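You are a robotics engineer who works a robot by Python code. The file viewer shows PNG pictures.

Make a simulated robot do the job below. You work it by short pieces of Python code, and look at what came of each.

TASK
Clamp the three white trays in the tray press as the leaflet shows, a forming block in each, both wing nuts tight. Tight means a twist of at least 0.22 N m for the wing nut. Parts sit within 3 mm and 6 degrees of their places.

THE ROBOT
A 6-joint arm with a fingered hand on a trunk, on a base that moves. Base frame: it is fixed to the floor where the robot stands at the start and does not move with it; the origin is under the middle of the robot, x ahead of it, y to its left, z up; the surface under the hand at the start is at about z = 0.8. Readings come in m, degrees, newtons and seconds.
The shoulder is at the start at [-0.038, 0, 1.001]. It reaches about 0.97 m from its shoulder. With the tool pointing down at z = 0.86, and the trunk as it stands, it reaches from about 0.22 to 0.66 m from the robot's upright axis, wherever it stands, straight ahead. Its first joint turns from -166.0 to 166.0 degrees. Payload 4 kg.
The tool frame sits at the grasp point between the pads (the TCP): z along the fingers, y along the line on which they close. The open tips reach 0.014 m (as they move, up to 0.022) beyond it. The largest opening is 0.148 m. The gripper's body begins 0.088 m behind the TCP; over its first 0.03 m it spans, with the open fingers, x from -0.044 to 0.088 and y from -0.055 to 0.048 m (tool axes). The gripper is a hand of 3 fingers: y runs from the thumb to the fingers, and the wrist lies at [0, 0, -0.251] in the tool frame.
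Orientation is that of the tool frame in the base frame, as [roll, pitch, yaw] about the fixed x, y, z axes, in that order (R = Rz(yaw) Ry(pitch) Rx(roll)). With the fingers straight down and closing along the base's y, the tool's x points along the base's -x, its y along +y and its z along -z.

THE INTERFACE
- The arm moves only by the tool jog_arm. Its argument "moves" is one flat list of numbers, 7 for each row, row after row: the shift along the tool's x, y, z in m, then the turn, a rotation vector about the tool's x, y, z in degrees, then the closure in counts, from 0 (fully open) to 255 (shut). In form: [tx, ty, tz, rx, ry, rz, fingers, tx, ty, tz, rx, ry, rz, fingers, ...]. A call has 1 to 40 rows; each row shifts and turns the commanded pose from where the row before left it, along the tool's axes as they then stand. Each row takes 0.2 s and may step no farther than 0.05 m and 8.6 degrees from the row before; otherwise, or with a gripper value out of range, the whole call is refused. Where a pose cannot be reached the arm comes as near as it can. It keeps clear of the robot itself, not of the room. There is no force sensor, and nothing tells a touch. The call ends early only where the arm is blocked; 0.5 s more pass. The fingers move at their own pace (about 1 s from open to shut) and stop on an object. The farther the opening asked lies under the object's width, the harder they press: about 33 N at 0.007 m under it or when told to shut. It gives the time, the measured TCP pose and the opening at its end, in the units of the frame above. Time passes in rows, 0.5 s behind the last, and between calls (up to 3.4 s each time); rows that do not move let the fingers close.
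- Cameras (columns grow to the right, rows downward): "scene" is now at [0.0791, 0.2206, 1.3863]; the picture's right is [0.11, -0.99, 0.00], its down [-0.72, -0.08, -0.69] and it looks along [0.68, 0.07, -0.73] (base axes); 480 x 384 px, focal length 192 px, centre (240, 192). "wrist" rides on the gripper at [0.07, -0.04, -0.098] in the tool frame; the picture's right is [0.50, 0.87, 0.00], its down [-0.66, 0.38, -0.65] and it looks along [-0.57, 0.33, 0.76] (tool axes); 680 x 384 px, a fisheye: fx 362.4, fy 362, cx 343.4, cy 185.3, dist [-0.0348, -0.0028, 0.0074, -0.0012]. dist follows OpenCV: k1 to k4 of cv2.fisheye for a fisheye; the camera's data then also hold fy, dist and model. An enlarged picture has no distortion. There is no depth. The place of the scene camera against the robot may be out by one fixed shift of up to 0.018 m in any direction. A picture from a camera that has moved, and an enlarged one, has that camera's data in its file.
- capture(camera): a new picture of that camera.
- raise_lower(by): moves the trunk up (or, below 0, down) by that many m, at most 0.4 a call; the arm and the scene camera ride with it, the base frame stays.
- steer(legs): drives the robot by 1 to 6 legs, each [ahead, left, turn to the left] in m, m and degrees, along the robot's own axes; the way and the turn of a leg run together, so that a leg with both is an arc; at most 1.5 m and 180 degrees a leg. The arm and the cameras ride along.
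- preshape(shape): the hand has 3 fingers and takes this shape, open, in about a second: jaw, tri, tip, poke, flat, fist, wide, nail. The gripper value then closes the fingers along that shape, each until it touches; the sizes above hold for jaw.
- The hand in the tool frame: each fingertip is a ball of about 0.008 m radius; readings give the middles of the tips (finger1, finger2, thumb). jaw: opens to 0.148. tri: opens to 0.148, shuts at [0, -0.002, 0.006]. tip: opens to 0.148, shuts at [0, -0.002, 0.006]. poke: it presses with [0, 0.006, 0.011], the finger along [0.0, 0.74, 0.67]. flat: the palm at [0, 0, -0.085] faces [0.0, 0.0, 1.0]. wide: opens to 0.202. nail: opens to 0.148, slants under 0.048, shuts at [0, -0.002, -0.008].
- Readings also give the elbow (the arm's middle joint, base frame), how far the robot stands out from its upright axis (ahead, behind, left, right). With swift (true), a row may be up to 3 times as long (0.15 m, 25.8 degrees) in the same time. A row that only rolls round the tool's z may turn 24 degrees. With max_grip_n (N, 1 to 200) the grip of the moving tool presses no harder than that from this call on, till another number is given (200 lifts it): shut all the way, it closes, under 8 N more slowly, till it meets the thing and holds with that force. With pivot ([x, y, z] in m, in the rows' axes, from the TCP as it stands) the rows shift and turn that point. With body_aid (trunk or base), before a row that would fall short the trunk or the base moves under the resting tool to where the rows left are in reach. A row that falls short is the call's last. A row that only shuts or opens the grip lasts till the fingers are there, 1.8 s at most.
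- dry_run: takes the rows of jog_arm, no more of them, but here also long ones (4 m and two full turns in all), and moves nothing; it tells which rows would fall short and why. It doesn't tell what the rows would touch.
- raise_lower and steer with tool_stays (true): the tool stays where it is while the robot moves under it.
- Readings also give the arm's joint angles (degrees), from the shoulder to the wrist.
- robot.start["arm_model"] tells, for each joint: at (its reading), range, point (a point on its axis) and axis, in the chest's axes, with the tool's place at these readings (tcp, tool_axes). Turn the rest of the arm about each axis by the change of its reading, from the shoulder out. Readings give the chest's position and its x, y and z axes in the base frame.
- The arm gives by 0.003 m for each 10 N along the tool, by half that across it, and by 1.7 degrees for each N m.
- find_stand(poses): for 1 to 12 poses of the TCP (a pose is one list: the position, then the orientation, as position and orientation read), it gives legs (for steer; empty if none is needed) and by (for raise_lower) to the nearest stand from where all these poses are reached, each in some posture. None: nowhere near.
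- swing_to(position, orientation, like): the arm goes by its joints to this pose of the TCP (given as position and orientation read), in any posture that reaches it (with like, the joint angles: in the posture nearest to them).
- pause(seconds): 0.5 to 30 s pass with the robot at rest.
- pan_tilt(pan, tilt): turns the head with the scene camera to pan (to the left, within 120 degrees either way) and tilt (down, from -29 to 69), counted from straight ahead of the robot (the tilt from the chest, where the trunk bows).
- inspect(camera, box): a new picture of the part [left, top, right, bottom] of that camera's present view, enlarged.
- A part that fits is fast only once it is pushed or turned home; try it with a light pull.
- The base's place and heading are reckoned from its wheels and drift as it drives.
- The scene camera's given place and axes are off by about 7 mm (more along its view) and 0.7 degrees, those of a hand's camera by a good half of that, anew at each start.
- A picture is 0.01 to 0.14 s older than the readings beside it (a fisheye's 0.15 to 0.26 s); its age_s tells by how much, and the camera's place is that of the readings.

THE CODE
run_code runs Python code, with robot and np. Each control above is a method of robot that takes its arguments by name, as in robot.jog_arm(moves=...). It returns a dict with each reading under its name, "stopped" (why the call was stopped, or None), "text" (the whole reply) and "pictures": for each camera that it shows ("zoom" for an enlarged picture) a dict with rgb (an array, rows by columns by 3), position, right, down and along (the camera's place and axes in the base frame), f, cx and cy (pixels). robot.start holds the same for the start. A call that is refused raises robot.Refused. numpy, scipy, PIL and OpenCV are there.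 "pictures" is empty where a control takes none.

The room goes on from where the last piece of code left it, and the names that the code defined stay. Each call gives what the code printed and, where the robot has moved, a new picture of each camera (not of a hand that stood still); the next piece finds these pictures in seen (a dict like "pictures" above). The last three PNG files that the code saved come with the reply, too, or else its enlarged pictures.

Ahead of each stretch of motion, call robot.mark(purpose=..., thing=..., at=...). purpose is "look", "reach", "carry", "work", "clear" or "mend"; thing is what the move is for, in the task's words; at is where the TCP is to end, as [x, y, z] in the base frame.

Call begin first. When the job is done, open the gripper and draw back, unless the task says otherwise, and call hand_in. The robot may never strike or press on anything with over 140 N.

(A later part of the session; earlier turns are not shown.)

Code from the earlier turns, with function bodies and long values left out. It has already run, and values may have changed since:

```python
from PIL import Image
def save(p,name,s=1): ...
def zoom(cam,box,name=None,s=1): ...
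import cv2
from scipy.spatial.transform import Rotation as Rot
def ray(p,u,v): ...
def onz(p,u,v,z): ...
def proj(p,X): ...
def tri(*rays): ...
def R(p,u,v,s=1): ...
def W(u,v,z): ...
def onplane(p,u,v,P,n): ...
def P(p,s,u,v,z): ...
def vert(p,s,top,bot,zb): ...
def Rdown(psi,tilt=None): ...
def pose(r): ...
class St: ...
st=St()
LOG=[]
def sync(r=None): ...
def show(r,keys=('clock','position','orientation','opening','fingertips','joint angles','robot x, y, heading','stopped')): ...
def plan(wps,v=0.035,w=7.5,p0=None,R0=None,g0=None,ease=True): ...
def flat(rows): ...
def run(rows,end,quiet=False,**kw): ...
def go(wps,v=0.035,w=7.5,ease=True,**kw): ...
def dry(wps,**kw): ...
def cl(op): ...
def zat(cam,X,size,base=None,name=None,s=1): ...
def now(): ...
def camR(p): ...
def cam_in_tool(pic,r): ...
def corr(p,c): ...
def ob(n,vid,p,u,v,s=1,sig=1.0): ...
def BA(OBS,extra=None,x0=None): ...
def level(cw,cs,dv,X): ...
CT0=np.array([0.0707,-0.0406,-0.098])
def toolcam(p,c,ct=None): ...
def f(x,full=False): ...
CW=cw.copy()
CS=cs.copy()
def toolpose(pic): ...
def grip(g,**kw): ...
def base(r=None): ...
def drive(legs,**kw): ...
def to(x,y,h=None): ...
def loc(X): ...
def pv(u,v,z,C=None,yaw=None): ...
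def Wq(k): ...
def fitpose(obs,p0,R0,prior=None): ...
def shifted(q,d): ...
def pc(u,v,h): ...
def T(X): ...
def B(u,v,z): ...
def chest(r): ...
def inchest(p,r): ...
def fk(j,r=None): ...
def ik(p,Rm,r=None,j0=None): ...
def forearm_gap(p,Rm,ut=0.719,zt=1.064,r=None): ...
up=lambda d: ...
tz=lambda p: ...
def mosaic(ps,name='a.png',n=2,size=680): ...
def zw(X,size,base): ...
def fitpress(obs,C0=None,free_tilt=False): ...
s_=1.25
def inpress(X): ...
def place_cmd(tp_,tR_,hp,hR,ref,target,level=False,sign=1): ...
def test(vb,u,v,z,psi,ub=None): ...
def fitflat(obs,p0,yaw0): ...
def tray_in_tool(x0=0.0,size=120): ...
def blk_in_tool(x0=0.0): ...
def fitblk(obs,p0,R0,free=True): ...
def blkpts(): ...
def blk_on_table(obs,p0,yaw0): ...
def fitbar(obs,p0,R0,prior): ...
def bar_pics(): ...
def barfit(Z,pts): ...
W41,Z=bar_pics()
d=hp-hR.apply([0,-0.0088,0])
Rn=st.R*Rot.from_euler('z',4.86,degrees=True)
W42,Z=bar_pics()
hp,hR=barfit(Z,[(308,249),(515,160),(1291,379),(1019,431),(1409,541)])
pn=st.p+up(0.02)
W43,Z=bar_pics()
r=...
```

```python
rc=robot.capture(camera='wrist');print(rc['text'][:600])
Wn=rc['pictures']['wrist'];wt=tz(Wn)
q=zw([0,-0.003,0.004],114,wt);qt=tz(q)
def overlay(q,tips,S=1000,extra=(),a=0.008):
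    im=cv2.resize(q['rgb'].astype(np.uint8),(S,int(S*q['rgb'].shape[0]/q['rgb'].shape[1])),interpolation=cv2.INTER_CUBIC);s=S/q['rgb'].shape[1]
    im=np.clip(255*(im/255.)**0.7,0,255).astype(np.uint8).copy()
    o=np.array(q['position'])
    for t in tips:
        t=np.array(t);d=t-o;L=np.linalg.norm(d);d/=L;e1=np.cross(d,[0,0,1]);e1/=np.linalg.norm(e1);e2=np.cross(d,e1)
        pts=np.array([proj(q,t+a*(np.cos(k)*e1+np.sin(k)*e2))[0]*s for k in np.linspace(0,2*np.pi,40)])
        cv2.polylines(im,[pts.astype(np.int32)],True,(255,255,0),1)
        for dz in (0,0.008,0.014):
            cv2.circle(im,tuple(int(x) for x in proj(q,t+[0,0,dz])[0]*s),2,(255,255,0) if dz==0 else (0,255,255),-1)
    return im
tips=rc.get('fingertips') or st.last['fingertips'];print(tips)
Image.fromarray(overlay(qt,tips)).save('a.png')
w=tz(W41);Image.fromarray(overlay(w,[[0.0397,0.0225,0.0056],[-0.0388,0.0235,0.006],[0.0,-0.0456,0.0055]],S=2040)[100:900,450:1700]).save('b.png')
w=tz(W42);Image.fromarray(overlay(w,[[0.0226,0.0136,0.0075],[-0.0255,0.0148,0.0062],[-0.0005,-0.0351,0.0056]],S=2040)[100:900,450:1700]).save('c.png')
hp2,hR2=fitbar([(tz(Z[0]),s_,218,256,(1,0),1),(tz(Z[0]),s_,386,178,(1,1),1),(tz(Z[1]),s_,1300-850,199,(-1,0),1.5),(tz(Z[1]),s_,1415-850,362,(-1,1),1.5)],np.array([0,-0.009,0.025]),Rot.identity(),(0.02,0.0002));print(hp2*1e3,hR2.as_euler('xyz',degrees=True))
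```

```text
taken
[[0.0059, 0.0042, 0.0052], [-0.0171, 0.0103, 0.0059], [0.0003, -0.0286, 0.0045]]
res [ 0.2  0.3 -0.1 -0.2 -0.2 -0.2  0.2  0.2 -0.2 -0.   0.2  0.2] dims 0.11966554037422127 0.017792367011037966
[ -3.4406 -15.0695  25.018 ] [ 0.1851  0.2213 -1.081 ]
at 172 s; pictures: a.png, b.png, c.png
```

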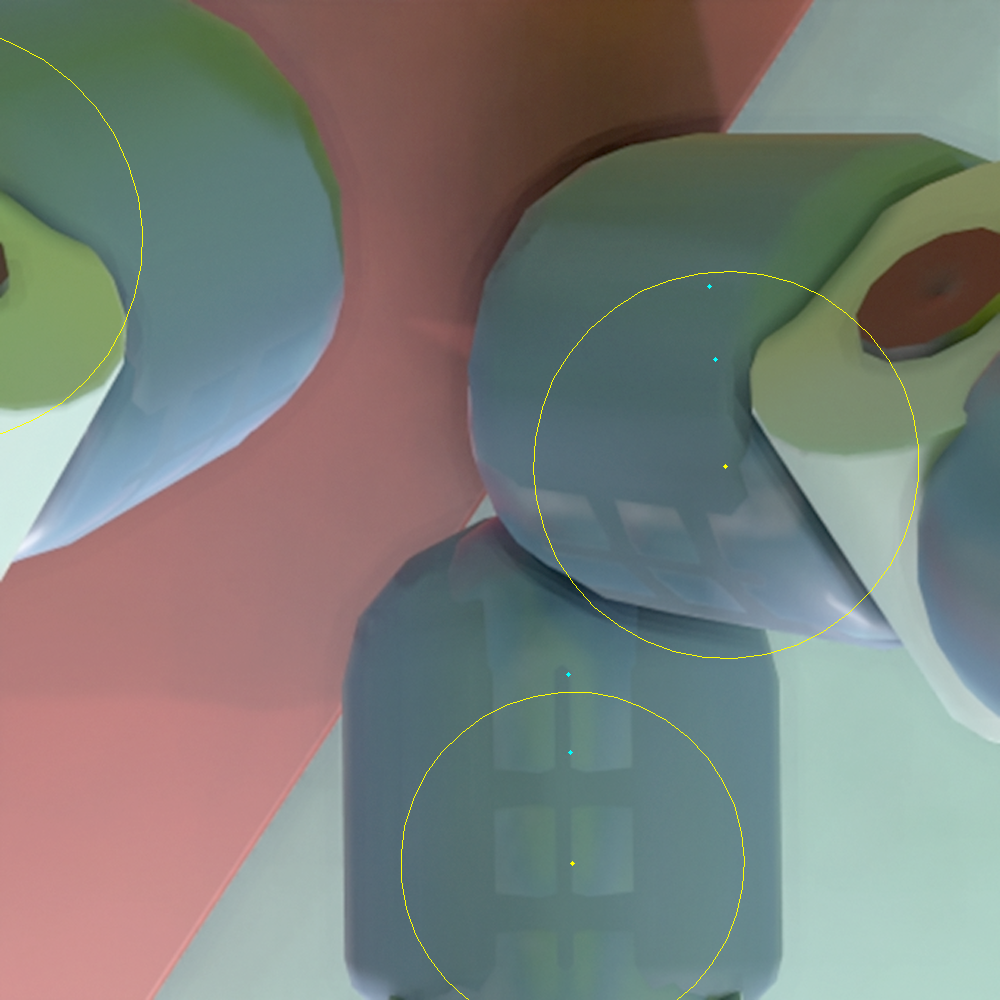

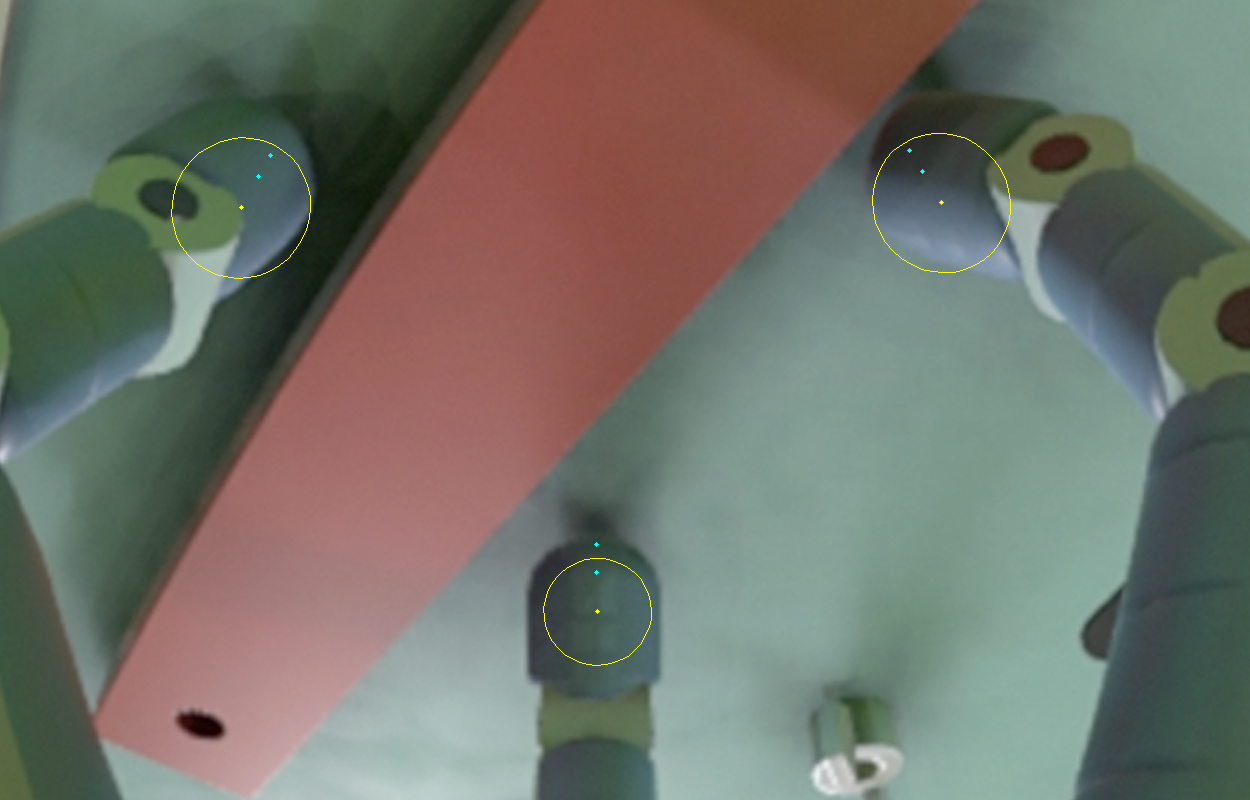

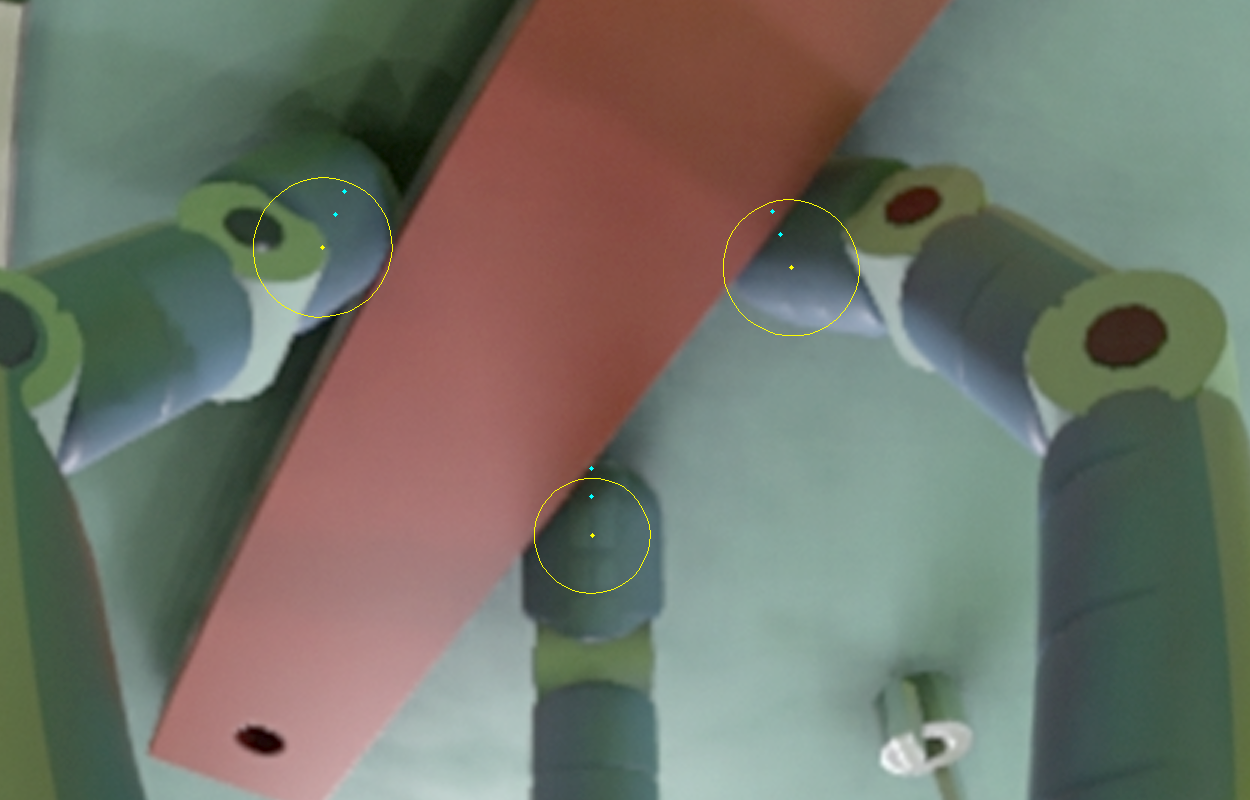

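```python
d=hp2-hR2.apply([0,-0.0183,0]); d[2]=0
p1=st.p+st.R.apply(d); Rn=st.R*Rot.from_euler('z',-1.08,degrees=True)
p2=p1-up(0.0225)
robot.mark(purpose='mend',thing='red bar',at=[float(x) for x in p2])
st.g=cl(0.088)
rows,end=plan([(p1+up(0.002),Rn,st.g,0.001)],ease=False)
rows2,end2=plan([(p2+up(0.005),Rn,st.g,0.007),(p2,Rn,st.g,0.002)],p0=end[0],R0=end[1],g0=end[2])
print(len(rows),len(rows2))
r=run(rows+rows2,end2,max_grip_n=200)
W44,Z=bar_pics()
Image.fromarray(overlay(tz(W44),r['fingertips'],S=1700)).save('b.png')
```

```text
5 7
{'clock': 174.4, 'position': [0.4717, -0.0307, 0.8141], 'orientation': [-180.0, 0.0, -18.1], 'opening': 0.0875, 'fingertips': [[0.0449, 0.0257, 0.0048], [-0.0453, 0.0255, 0.0056], [0.0002, -0.0512, 0.006]], 'joint angles': [34.6, 43.1, 0.0, 124.4, 13.4, 9.6, 60.8], 'robot x, y, heading': [0.1562, 0.1912, 0.5], 'stopped': None}
  err mm [-0.8  0.4  1. ] deg [-0.19 -0.1   0.04]
at 174 s; pictures: scene, wrist, a.png, b.png
```

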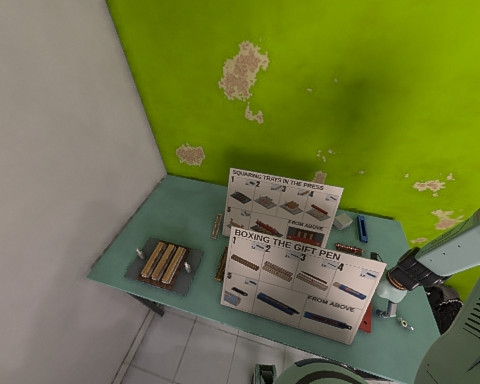

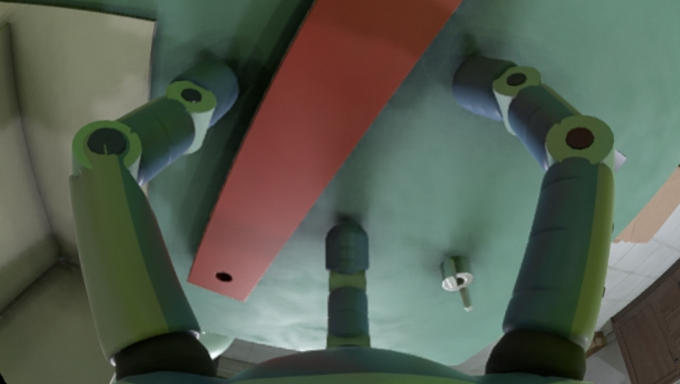

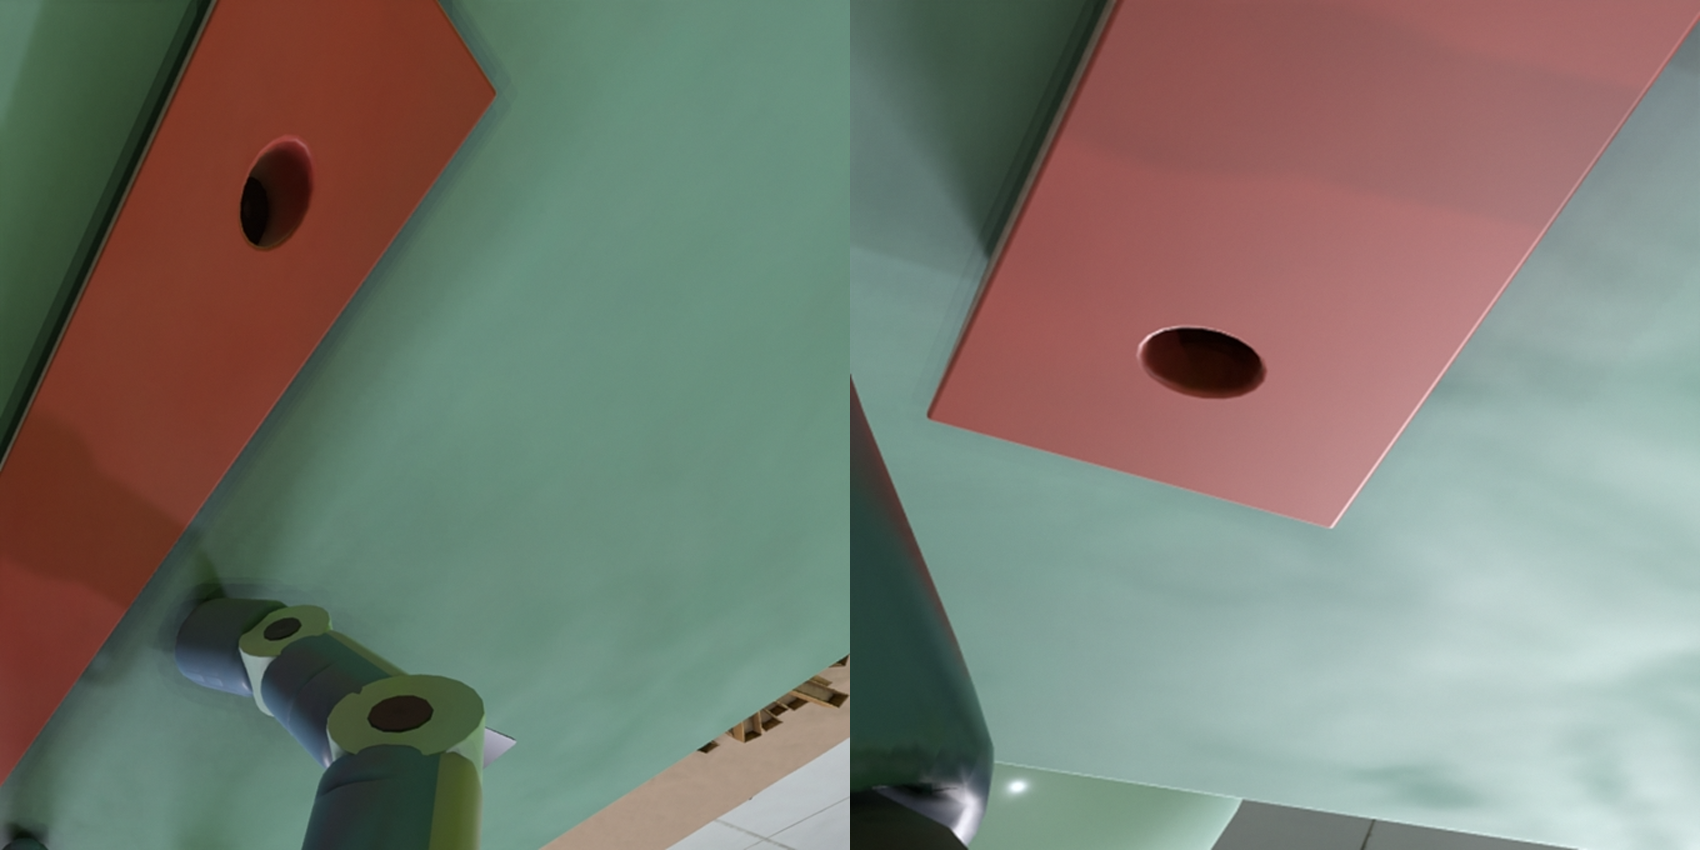

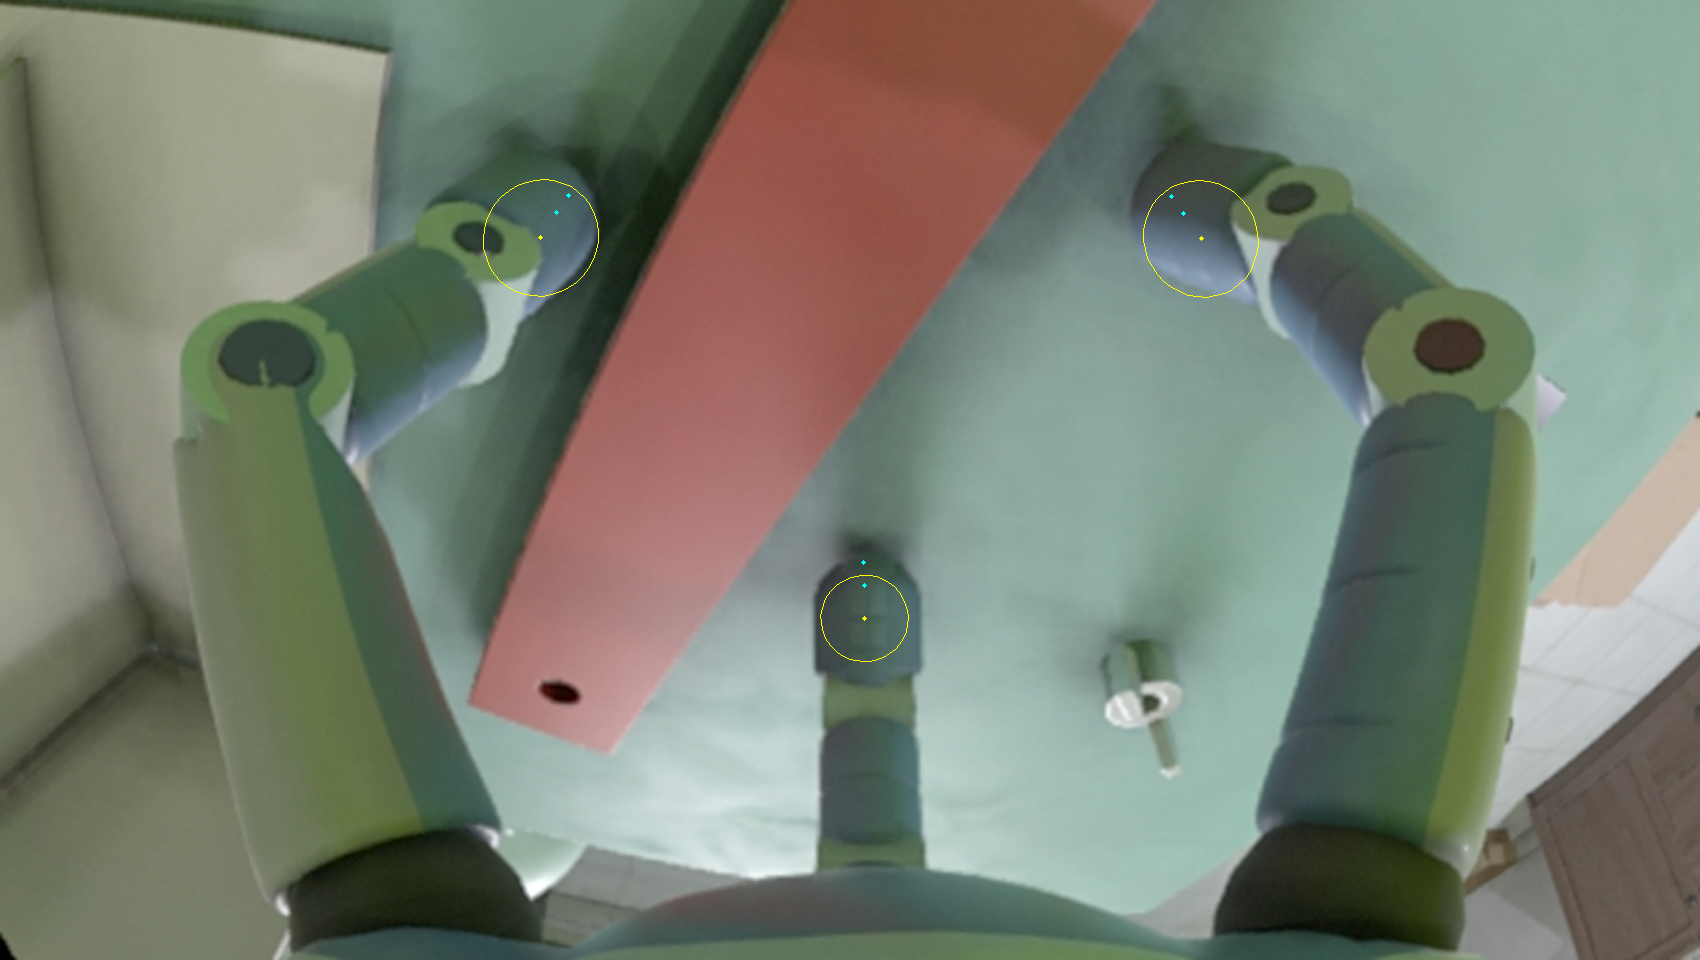

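```python
hp,hR=barfit(Z,[(277,193),(496,93),(1201,362),(927,417),(1332,528)])
rc=robot.capture(camera='scene');S44=rc['pictures']['scene']
q=zat('scene',st.p,80,corr(S44,CS),'a.png',2)
wt=tz(W44)
mosaic([zw([0,-0.051,0.015],114,wt),zw([-0.045,0.026,0.015],114,wt),zw([0.045,0.026,0.015],114,wt)],'b.png',n=3,size=600)
```

```text
res [-0.2  0.2  0.1 -0.1  0.4 -0.4 -0.3  0.2 -0.1  0.1 -0.7 -0.3 -0.1  0. ] dims 0.11956247532929924 0.01774827236767514
[ -0.0743 -17.8237   4.6071] [-0.2259  0.1099 -0.076 ]
at 174 s; pictures: a.png, b.png
```

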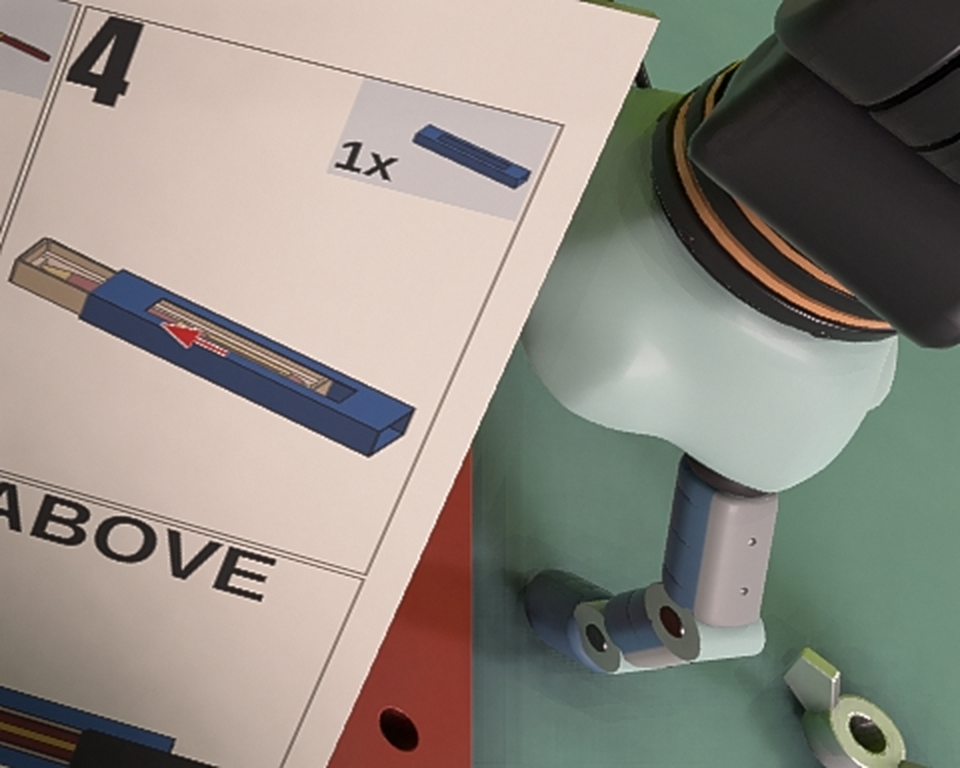

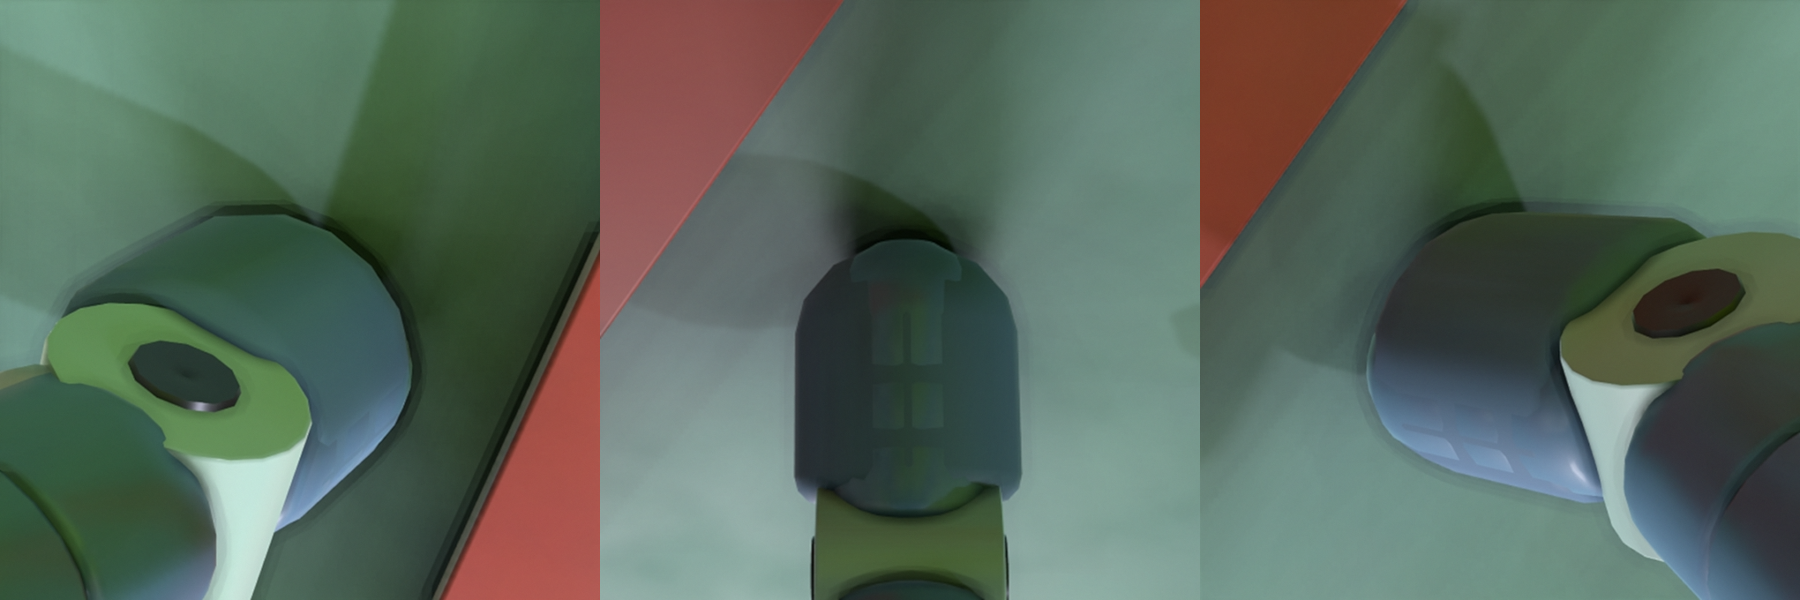

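```python
pn=st.p+up(0.0028)+st.R.apply([0,0.0006,0])
robot.mark(purpose='reach',thing='red bar',at=[float(x) for x in pn])
go([(pn,None,st.g,0.003)],ease=False)
r=grip(255,max_grip_n=7)
r=robot.pause(seconds=1.5);st.last=r;show(r)
W45,Z=bar_pics()
Image.fromarray(overlay(tz(W45),r['fingertips'],S=1700)).save('b.png')
```

```text
{'clock': 175.1, 'position': [0.4712, -0.0312, 0.816], 'orientation': [-179.9, 0.0, -18.0], 'opening': 0.0894, 'fingertips': [[0.0445, 0.0261, 0.0067], [-0.0464, 0.0272, 0.0059], [0.0002, -0.0512, 0.006]], 'joint angles': [34.8, 42.9, 0.0, 124.5, 13.8, 9.7, 60.1], 'robot x, y, heading': [0.1562, 0.1912, 0.5], 'stopped': None}
  err mm [-1.1  0.5  0.1] deg [-0.1  -0.13  0.14] 
{'clock': 178.6, 'position': [0.4714, -0.0322, 0.8163], 'orientation': [-179.8, 0.1, -18.1], 'opening': 0.0376, 'fingertips': [[0.0084, 0.0052, 0.007], [-0.0104, 0.0062, 0.0075], [-0.0003, -0.0449, 0.0057]], 'joint angles': [34.9, 42.9, 0.0, 124.4, 13.6, 10.0, 60.4], 'robot x, y, heading': [0.1562, 0.1912, 0.5], 'stopped': None}
  err mm [-0.9 -0.5  0.4] deg [ 0.03 -0.07  0.04] 
{'clock': 180.1, 'position': [0.4705, -0.0323, 0.8155], 'orientation': [-179.6, 0.2, -18.1], 'opening': 0.0372, 'fingertips': [[0.0062, 0.0052, 0.0045], [-0.007, 0.0056, 0.0034], [0.0004, -0.0431, 0.0061]], 'joint angles': [34.9, 43.1, 0.0, 124.3, 14.0, 10.1, 60.0], 'robot x, y, heading': [0.1562, 0.1912, 0.5], 'stopped': None}
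at 180 s; pictures: scene, wrist, a.png, b.png
```

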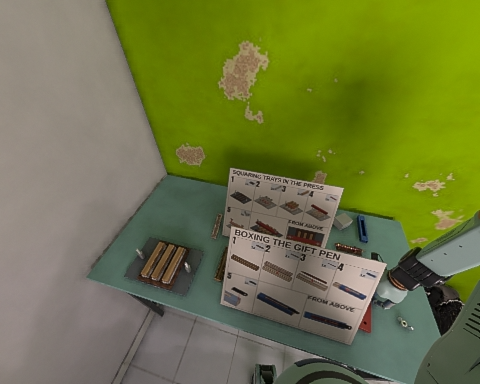

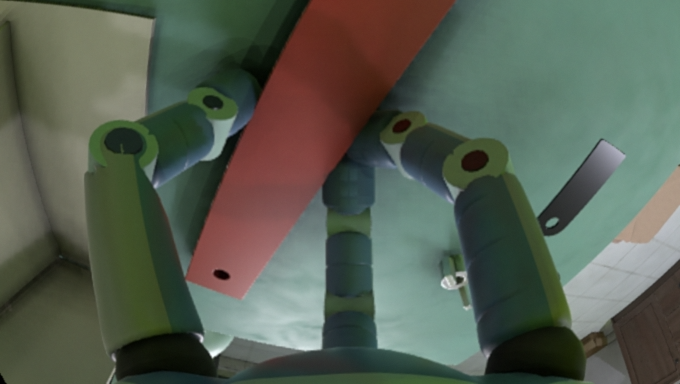

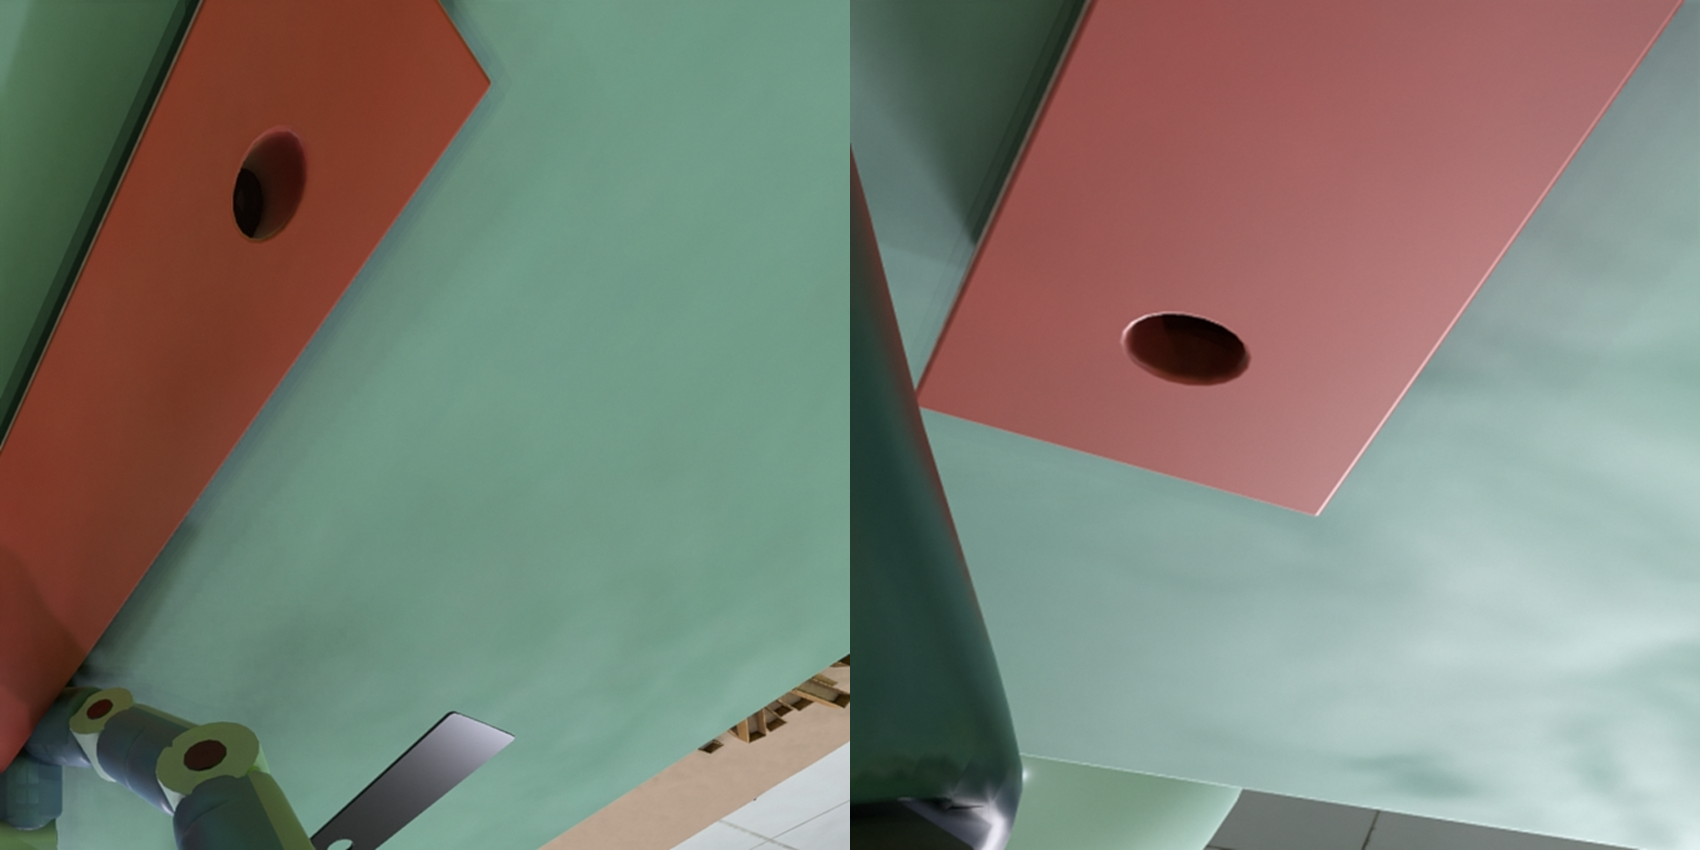

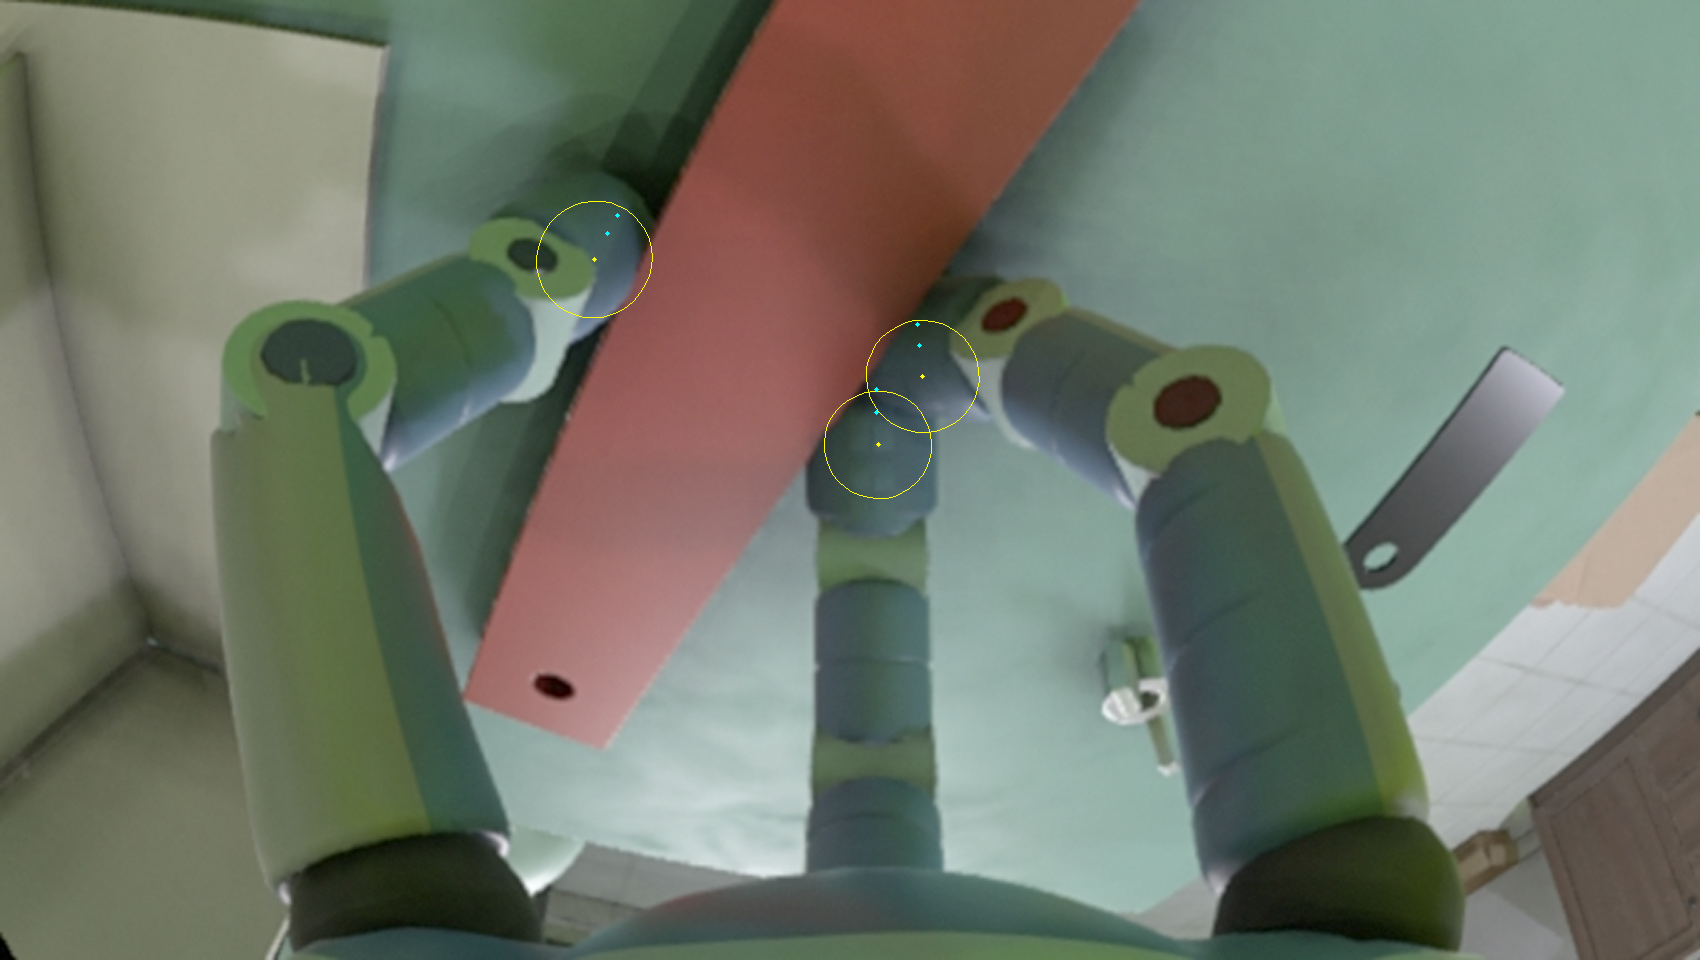

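```python
hp,hR=barfit(Z,[(270,184),(491,83),(1185,349),(917,405),(1317,516)])
wt=tz(W45)
mosaic([zw([0,-0.040,0.010],114,wt),zw([0,0.004,0.010],114,wt)],'b.png',n=2,size=800)
q=zat('scene',st.p,80,corr(S44,CS),'a.png',2)
```

```text
res [ 0.1  0.8 -0.1 -0.6  1.1  0.2 -1.2 -0.3  0.1  0.  -1.1 -1.  -0.1  0.1] dims 0.1194870960271221 0.017604786689621527
[ -0.1114 -19.2377   4.82  ] [-0.3718  0.3837 -0.0832]
at 180 s; pictures: b.png, a.png
```

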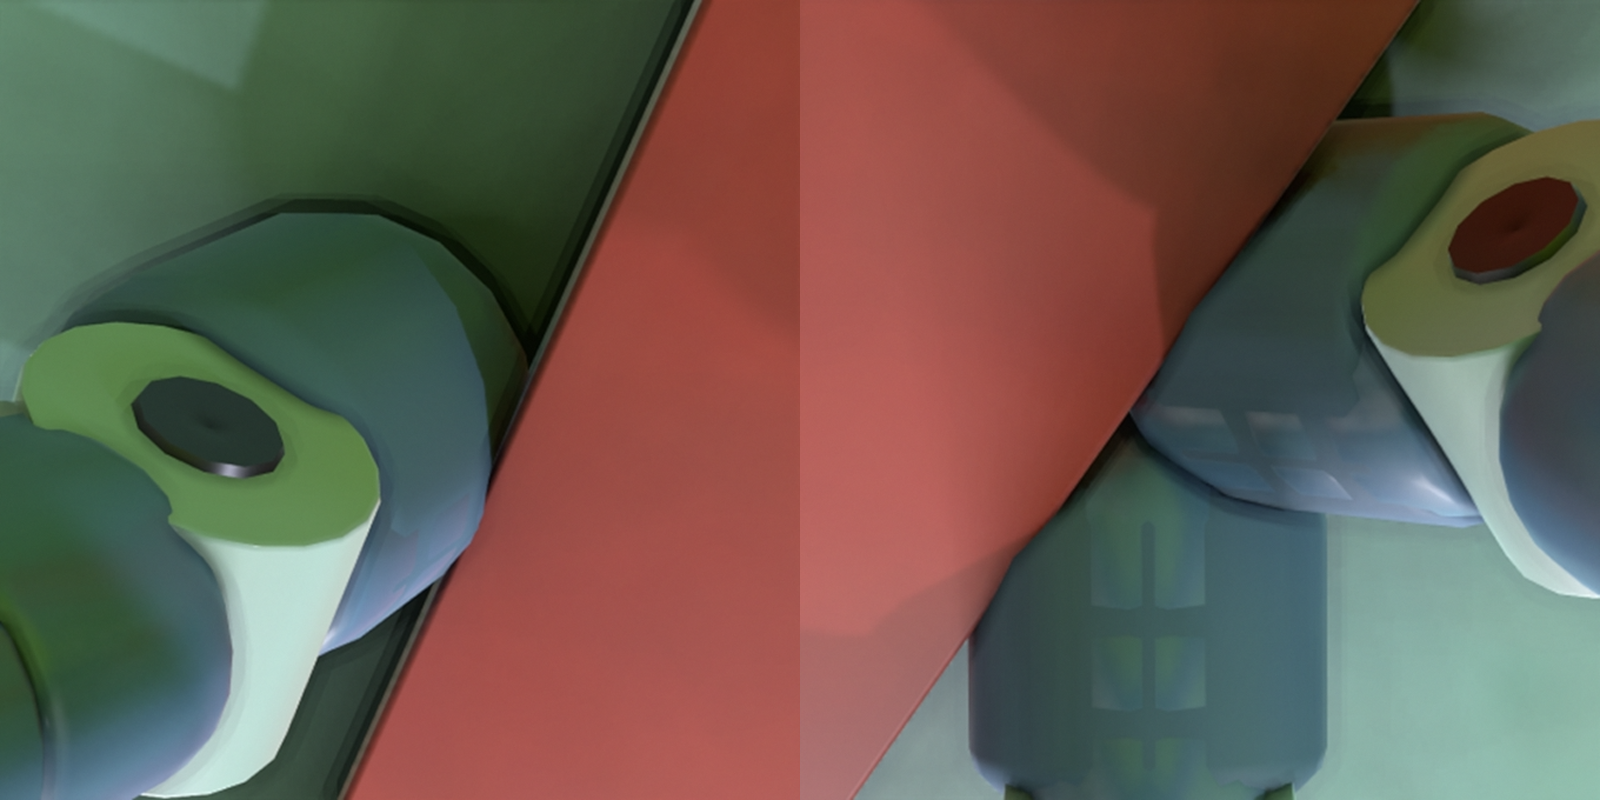

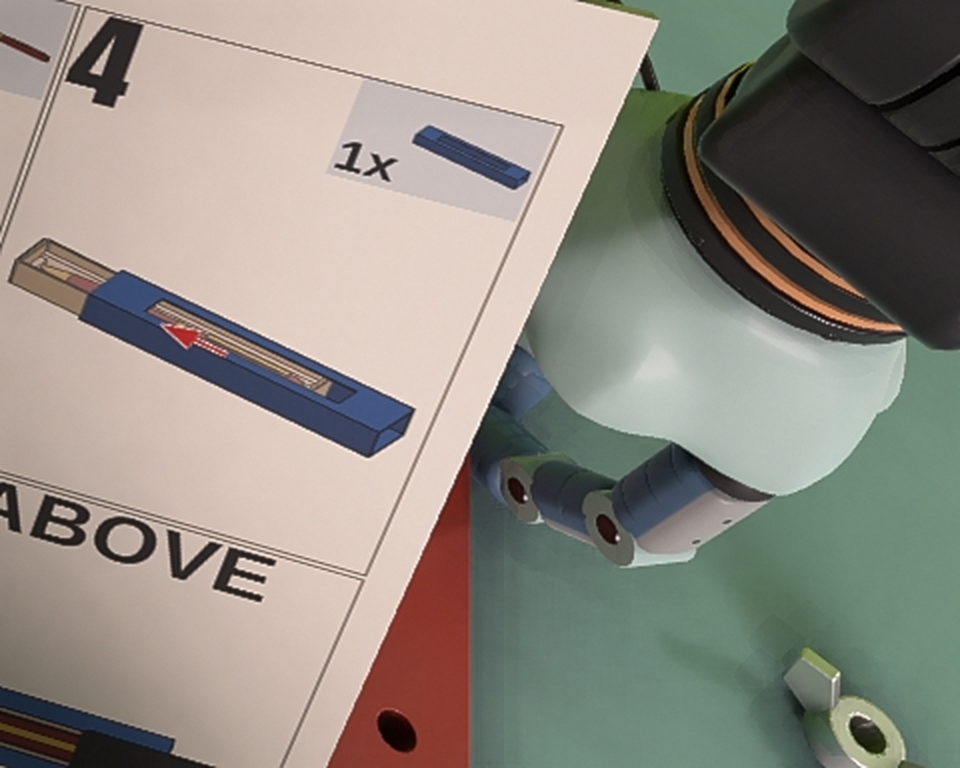

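```python
robot.mark(purpose='carry',thing='red bar',at=[float(x) for x in st.p+up(0.006)])
r=run([[0,0,0,0,0,0,255]]*3,(st.p,st.R,255),max_grip_n=12)
ft=np.array(r['fingertips'])
if ft[:2,2].mean()>0.0022:
    r=go([(st.p+up(0.006),None,255,0.002)])
W46,Z=bar_pics()
wt=tz(W46)
mosaic([zw([0,-0.040,0.010],114,wt),zw([0,0.004,0.010],114,wt)],'b.png',n=2,size=800)
```

```text
{'clock': 180.7, 'position': [0.4704, -0.0322, 0.8154], 'orientation': [-179.6, 0.2, -18.1], 'opening': 0.0363, 'fingertips': [[0.005, 0.0034, 0.0047], [-0.0062, 0.0045, 0.004], [0.0004, -0.0431, 0.0061]], 'joint angles': [34.9, 43.1, 0.0, 124.3, 14.0, 10.1, 60.0], 'robot x, y, heading': [0.1562, 0.1912, 0.5], 'stopped': None}
  err mm [-1.9 -0.5 -0.5] deg [ 0.25 -0.04  0.04] 
{'clock': 182.0, 'position': [0.4701, -0.032, 0.8198], 'orientation': [-179.8, 0.3, -18.0], 'opening': 0.0358, 'fingertips': [[0.005, 0.0034, 0.0047], [-0.0062, 0.0045, 0.004], [0.0004, -0.0431, 0.0061]], 'joint angles': [34.9, 42.3, 0.0, 124.5, 12.5, 10.5, 61.5], 'robot x, y, heading': [0.1562, 0.1912, 0.5], 'stopped': None}
  err mm [-2.2 -0.3 -2.1] deg [0.09 0.12 0.14]
at 182 s; pictures: scene, wrist, a.png, b.png
```

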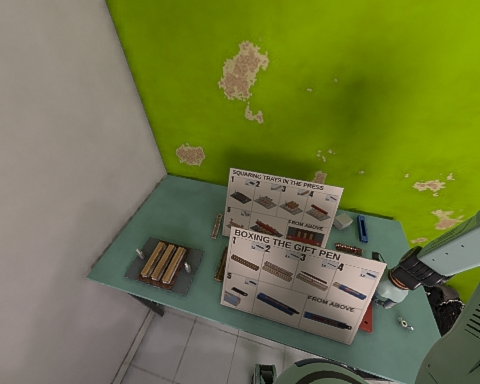

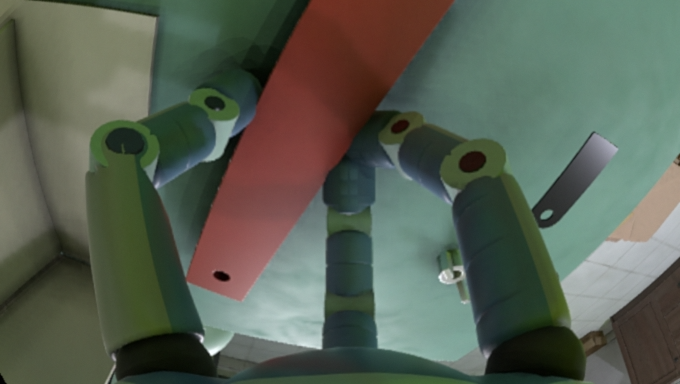

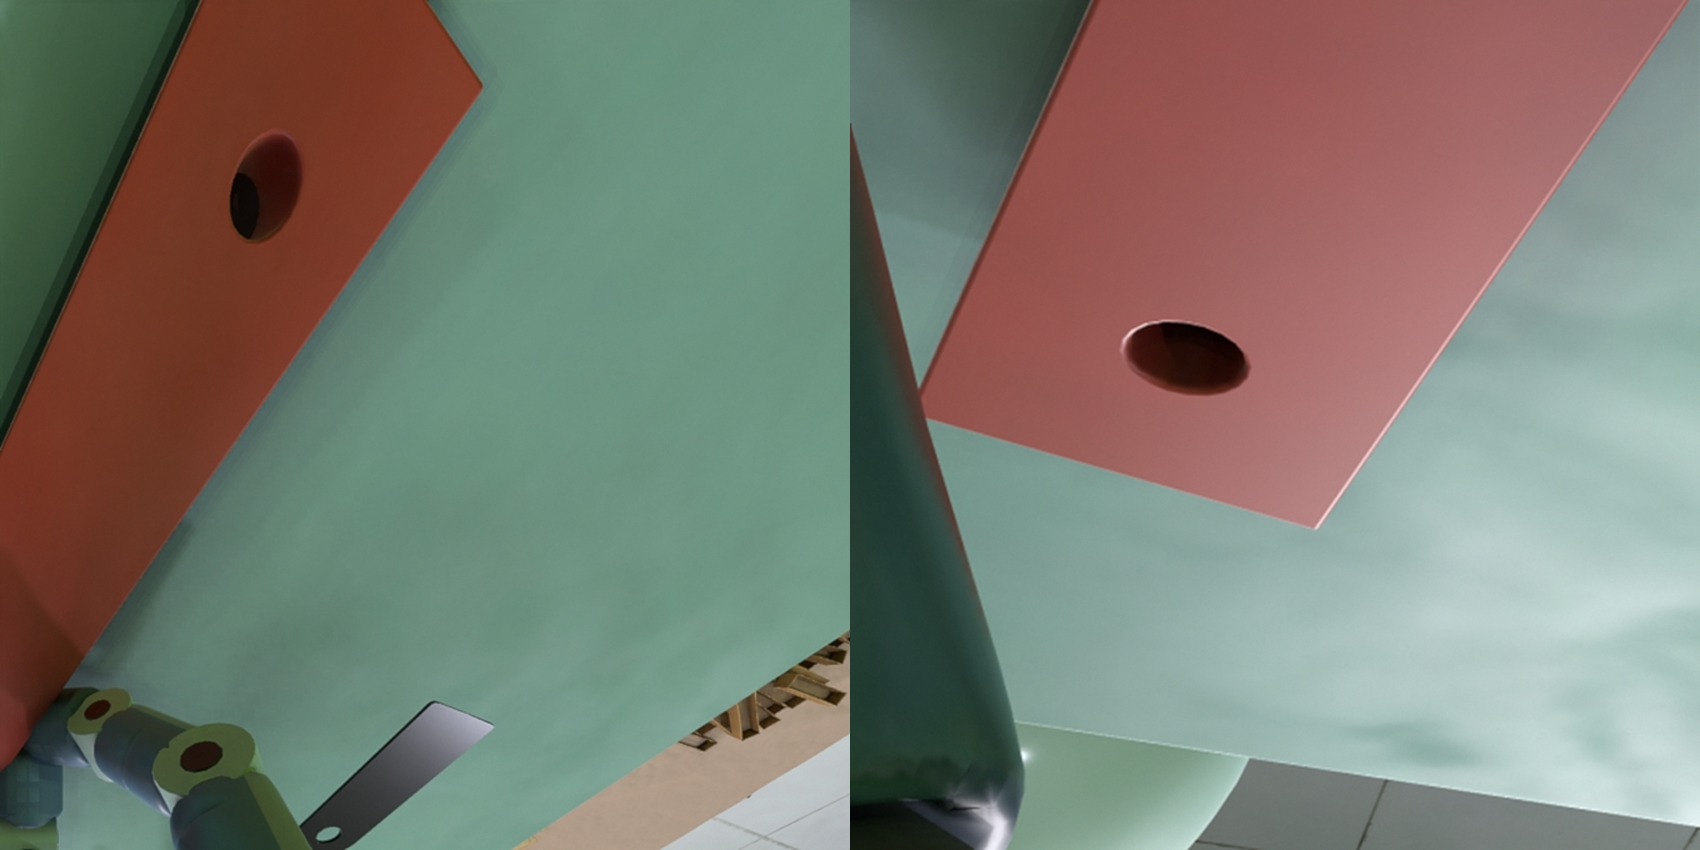

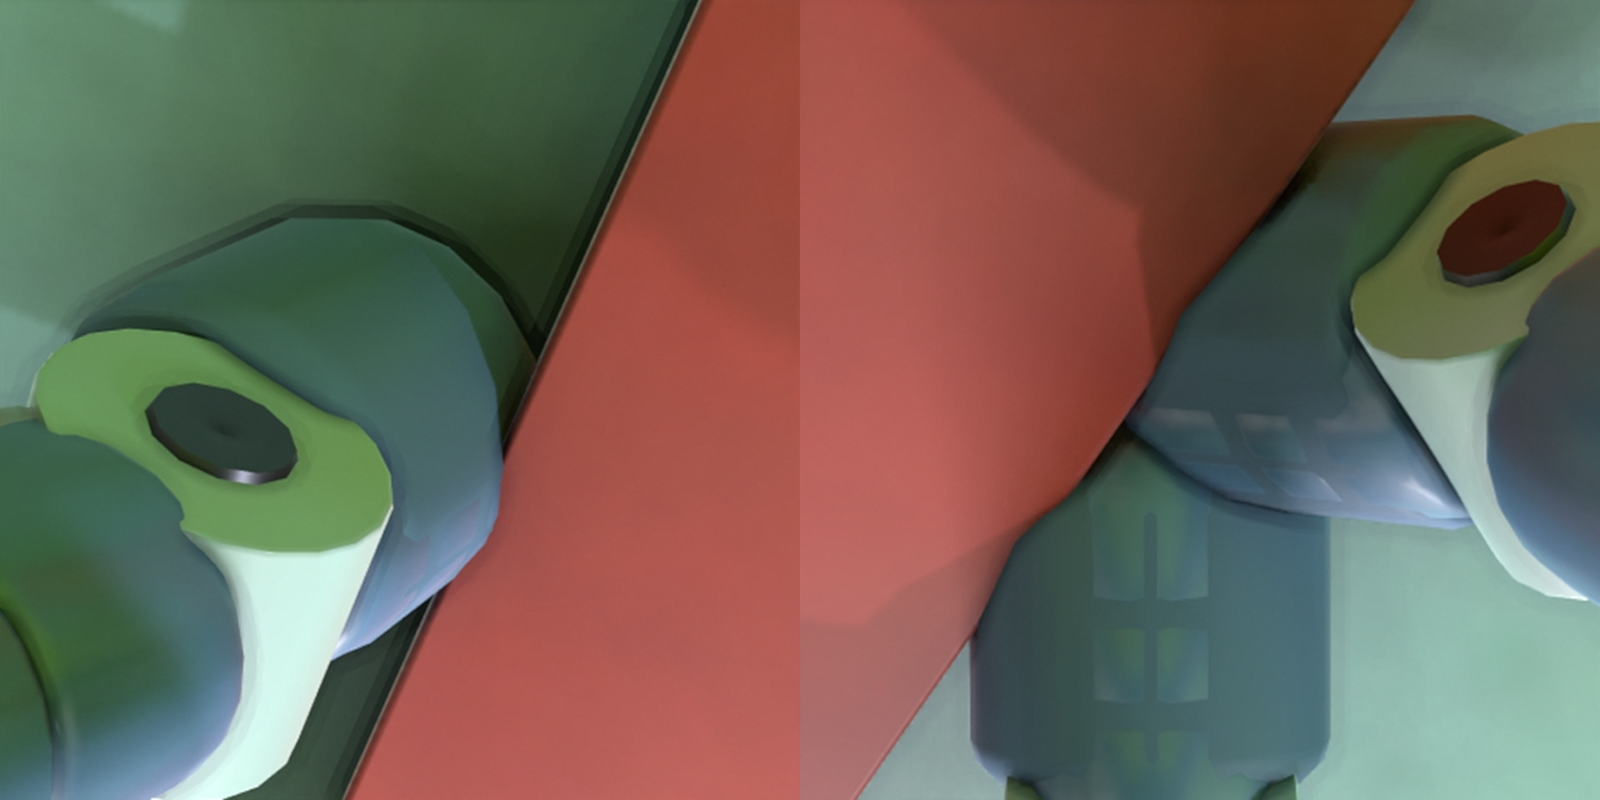

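```python
hp,hR=barfit(Z,[(266,186),(483,86),(1185,357),(915,415),(1316,528)])
robot.mark(purpose='carry',thing='red bar',at=[float(x) for x in st.p+up(0.025)])
r=go([(st.p+up(0.025),None,255,0.005)])
W47,Z=bar_pics()
```

```text
res [ 0.1  0.7 -0.2 -0.6  0.9  0.3 -1.  -0.4  0.2 -0.1 -0.7 -1.  -0.3 -0.1] dims 0.11955172030461907 0.017605338918251872
[ -0.0161 -19.1872   5.1644] [-0.7542 -0.2701 -0.1412]
{'clock': 183.7, 'position': [0.4708, -0.0323, 0.8449], 'orientation': [-179.8, 0.3, -18.0], 'opening': 0.0358, 'fingertips': [[0.005, 0.0034, 0.0047], [-0.0062, 0.0045, 0.004], [0.0004, -0.0431, 0.0061]], 'joint angles': [35.0, 38.2, 0.0, 125.6, 9.8, 13.4, 64.1], 'robot x, y, heading': [0.1562, 0.1912, 0.5], 'stopped': None}
  err mm [-1.5 -0.6 -2. ] deg [0.09 0.12 0.14]
at 184 s; pictures: scene, wrist, a.png
```

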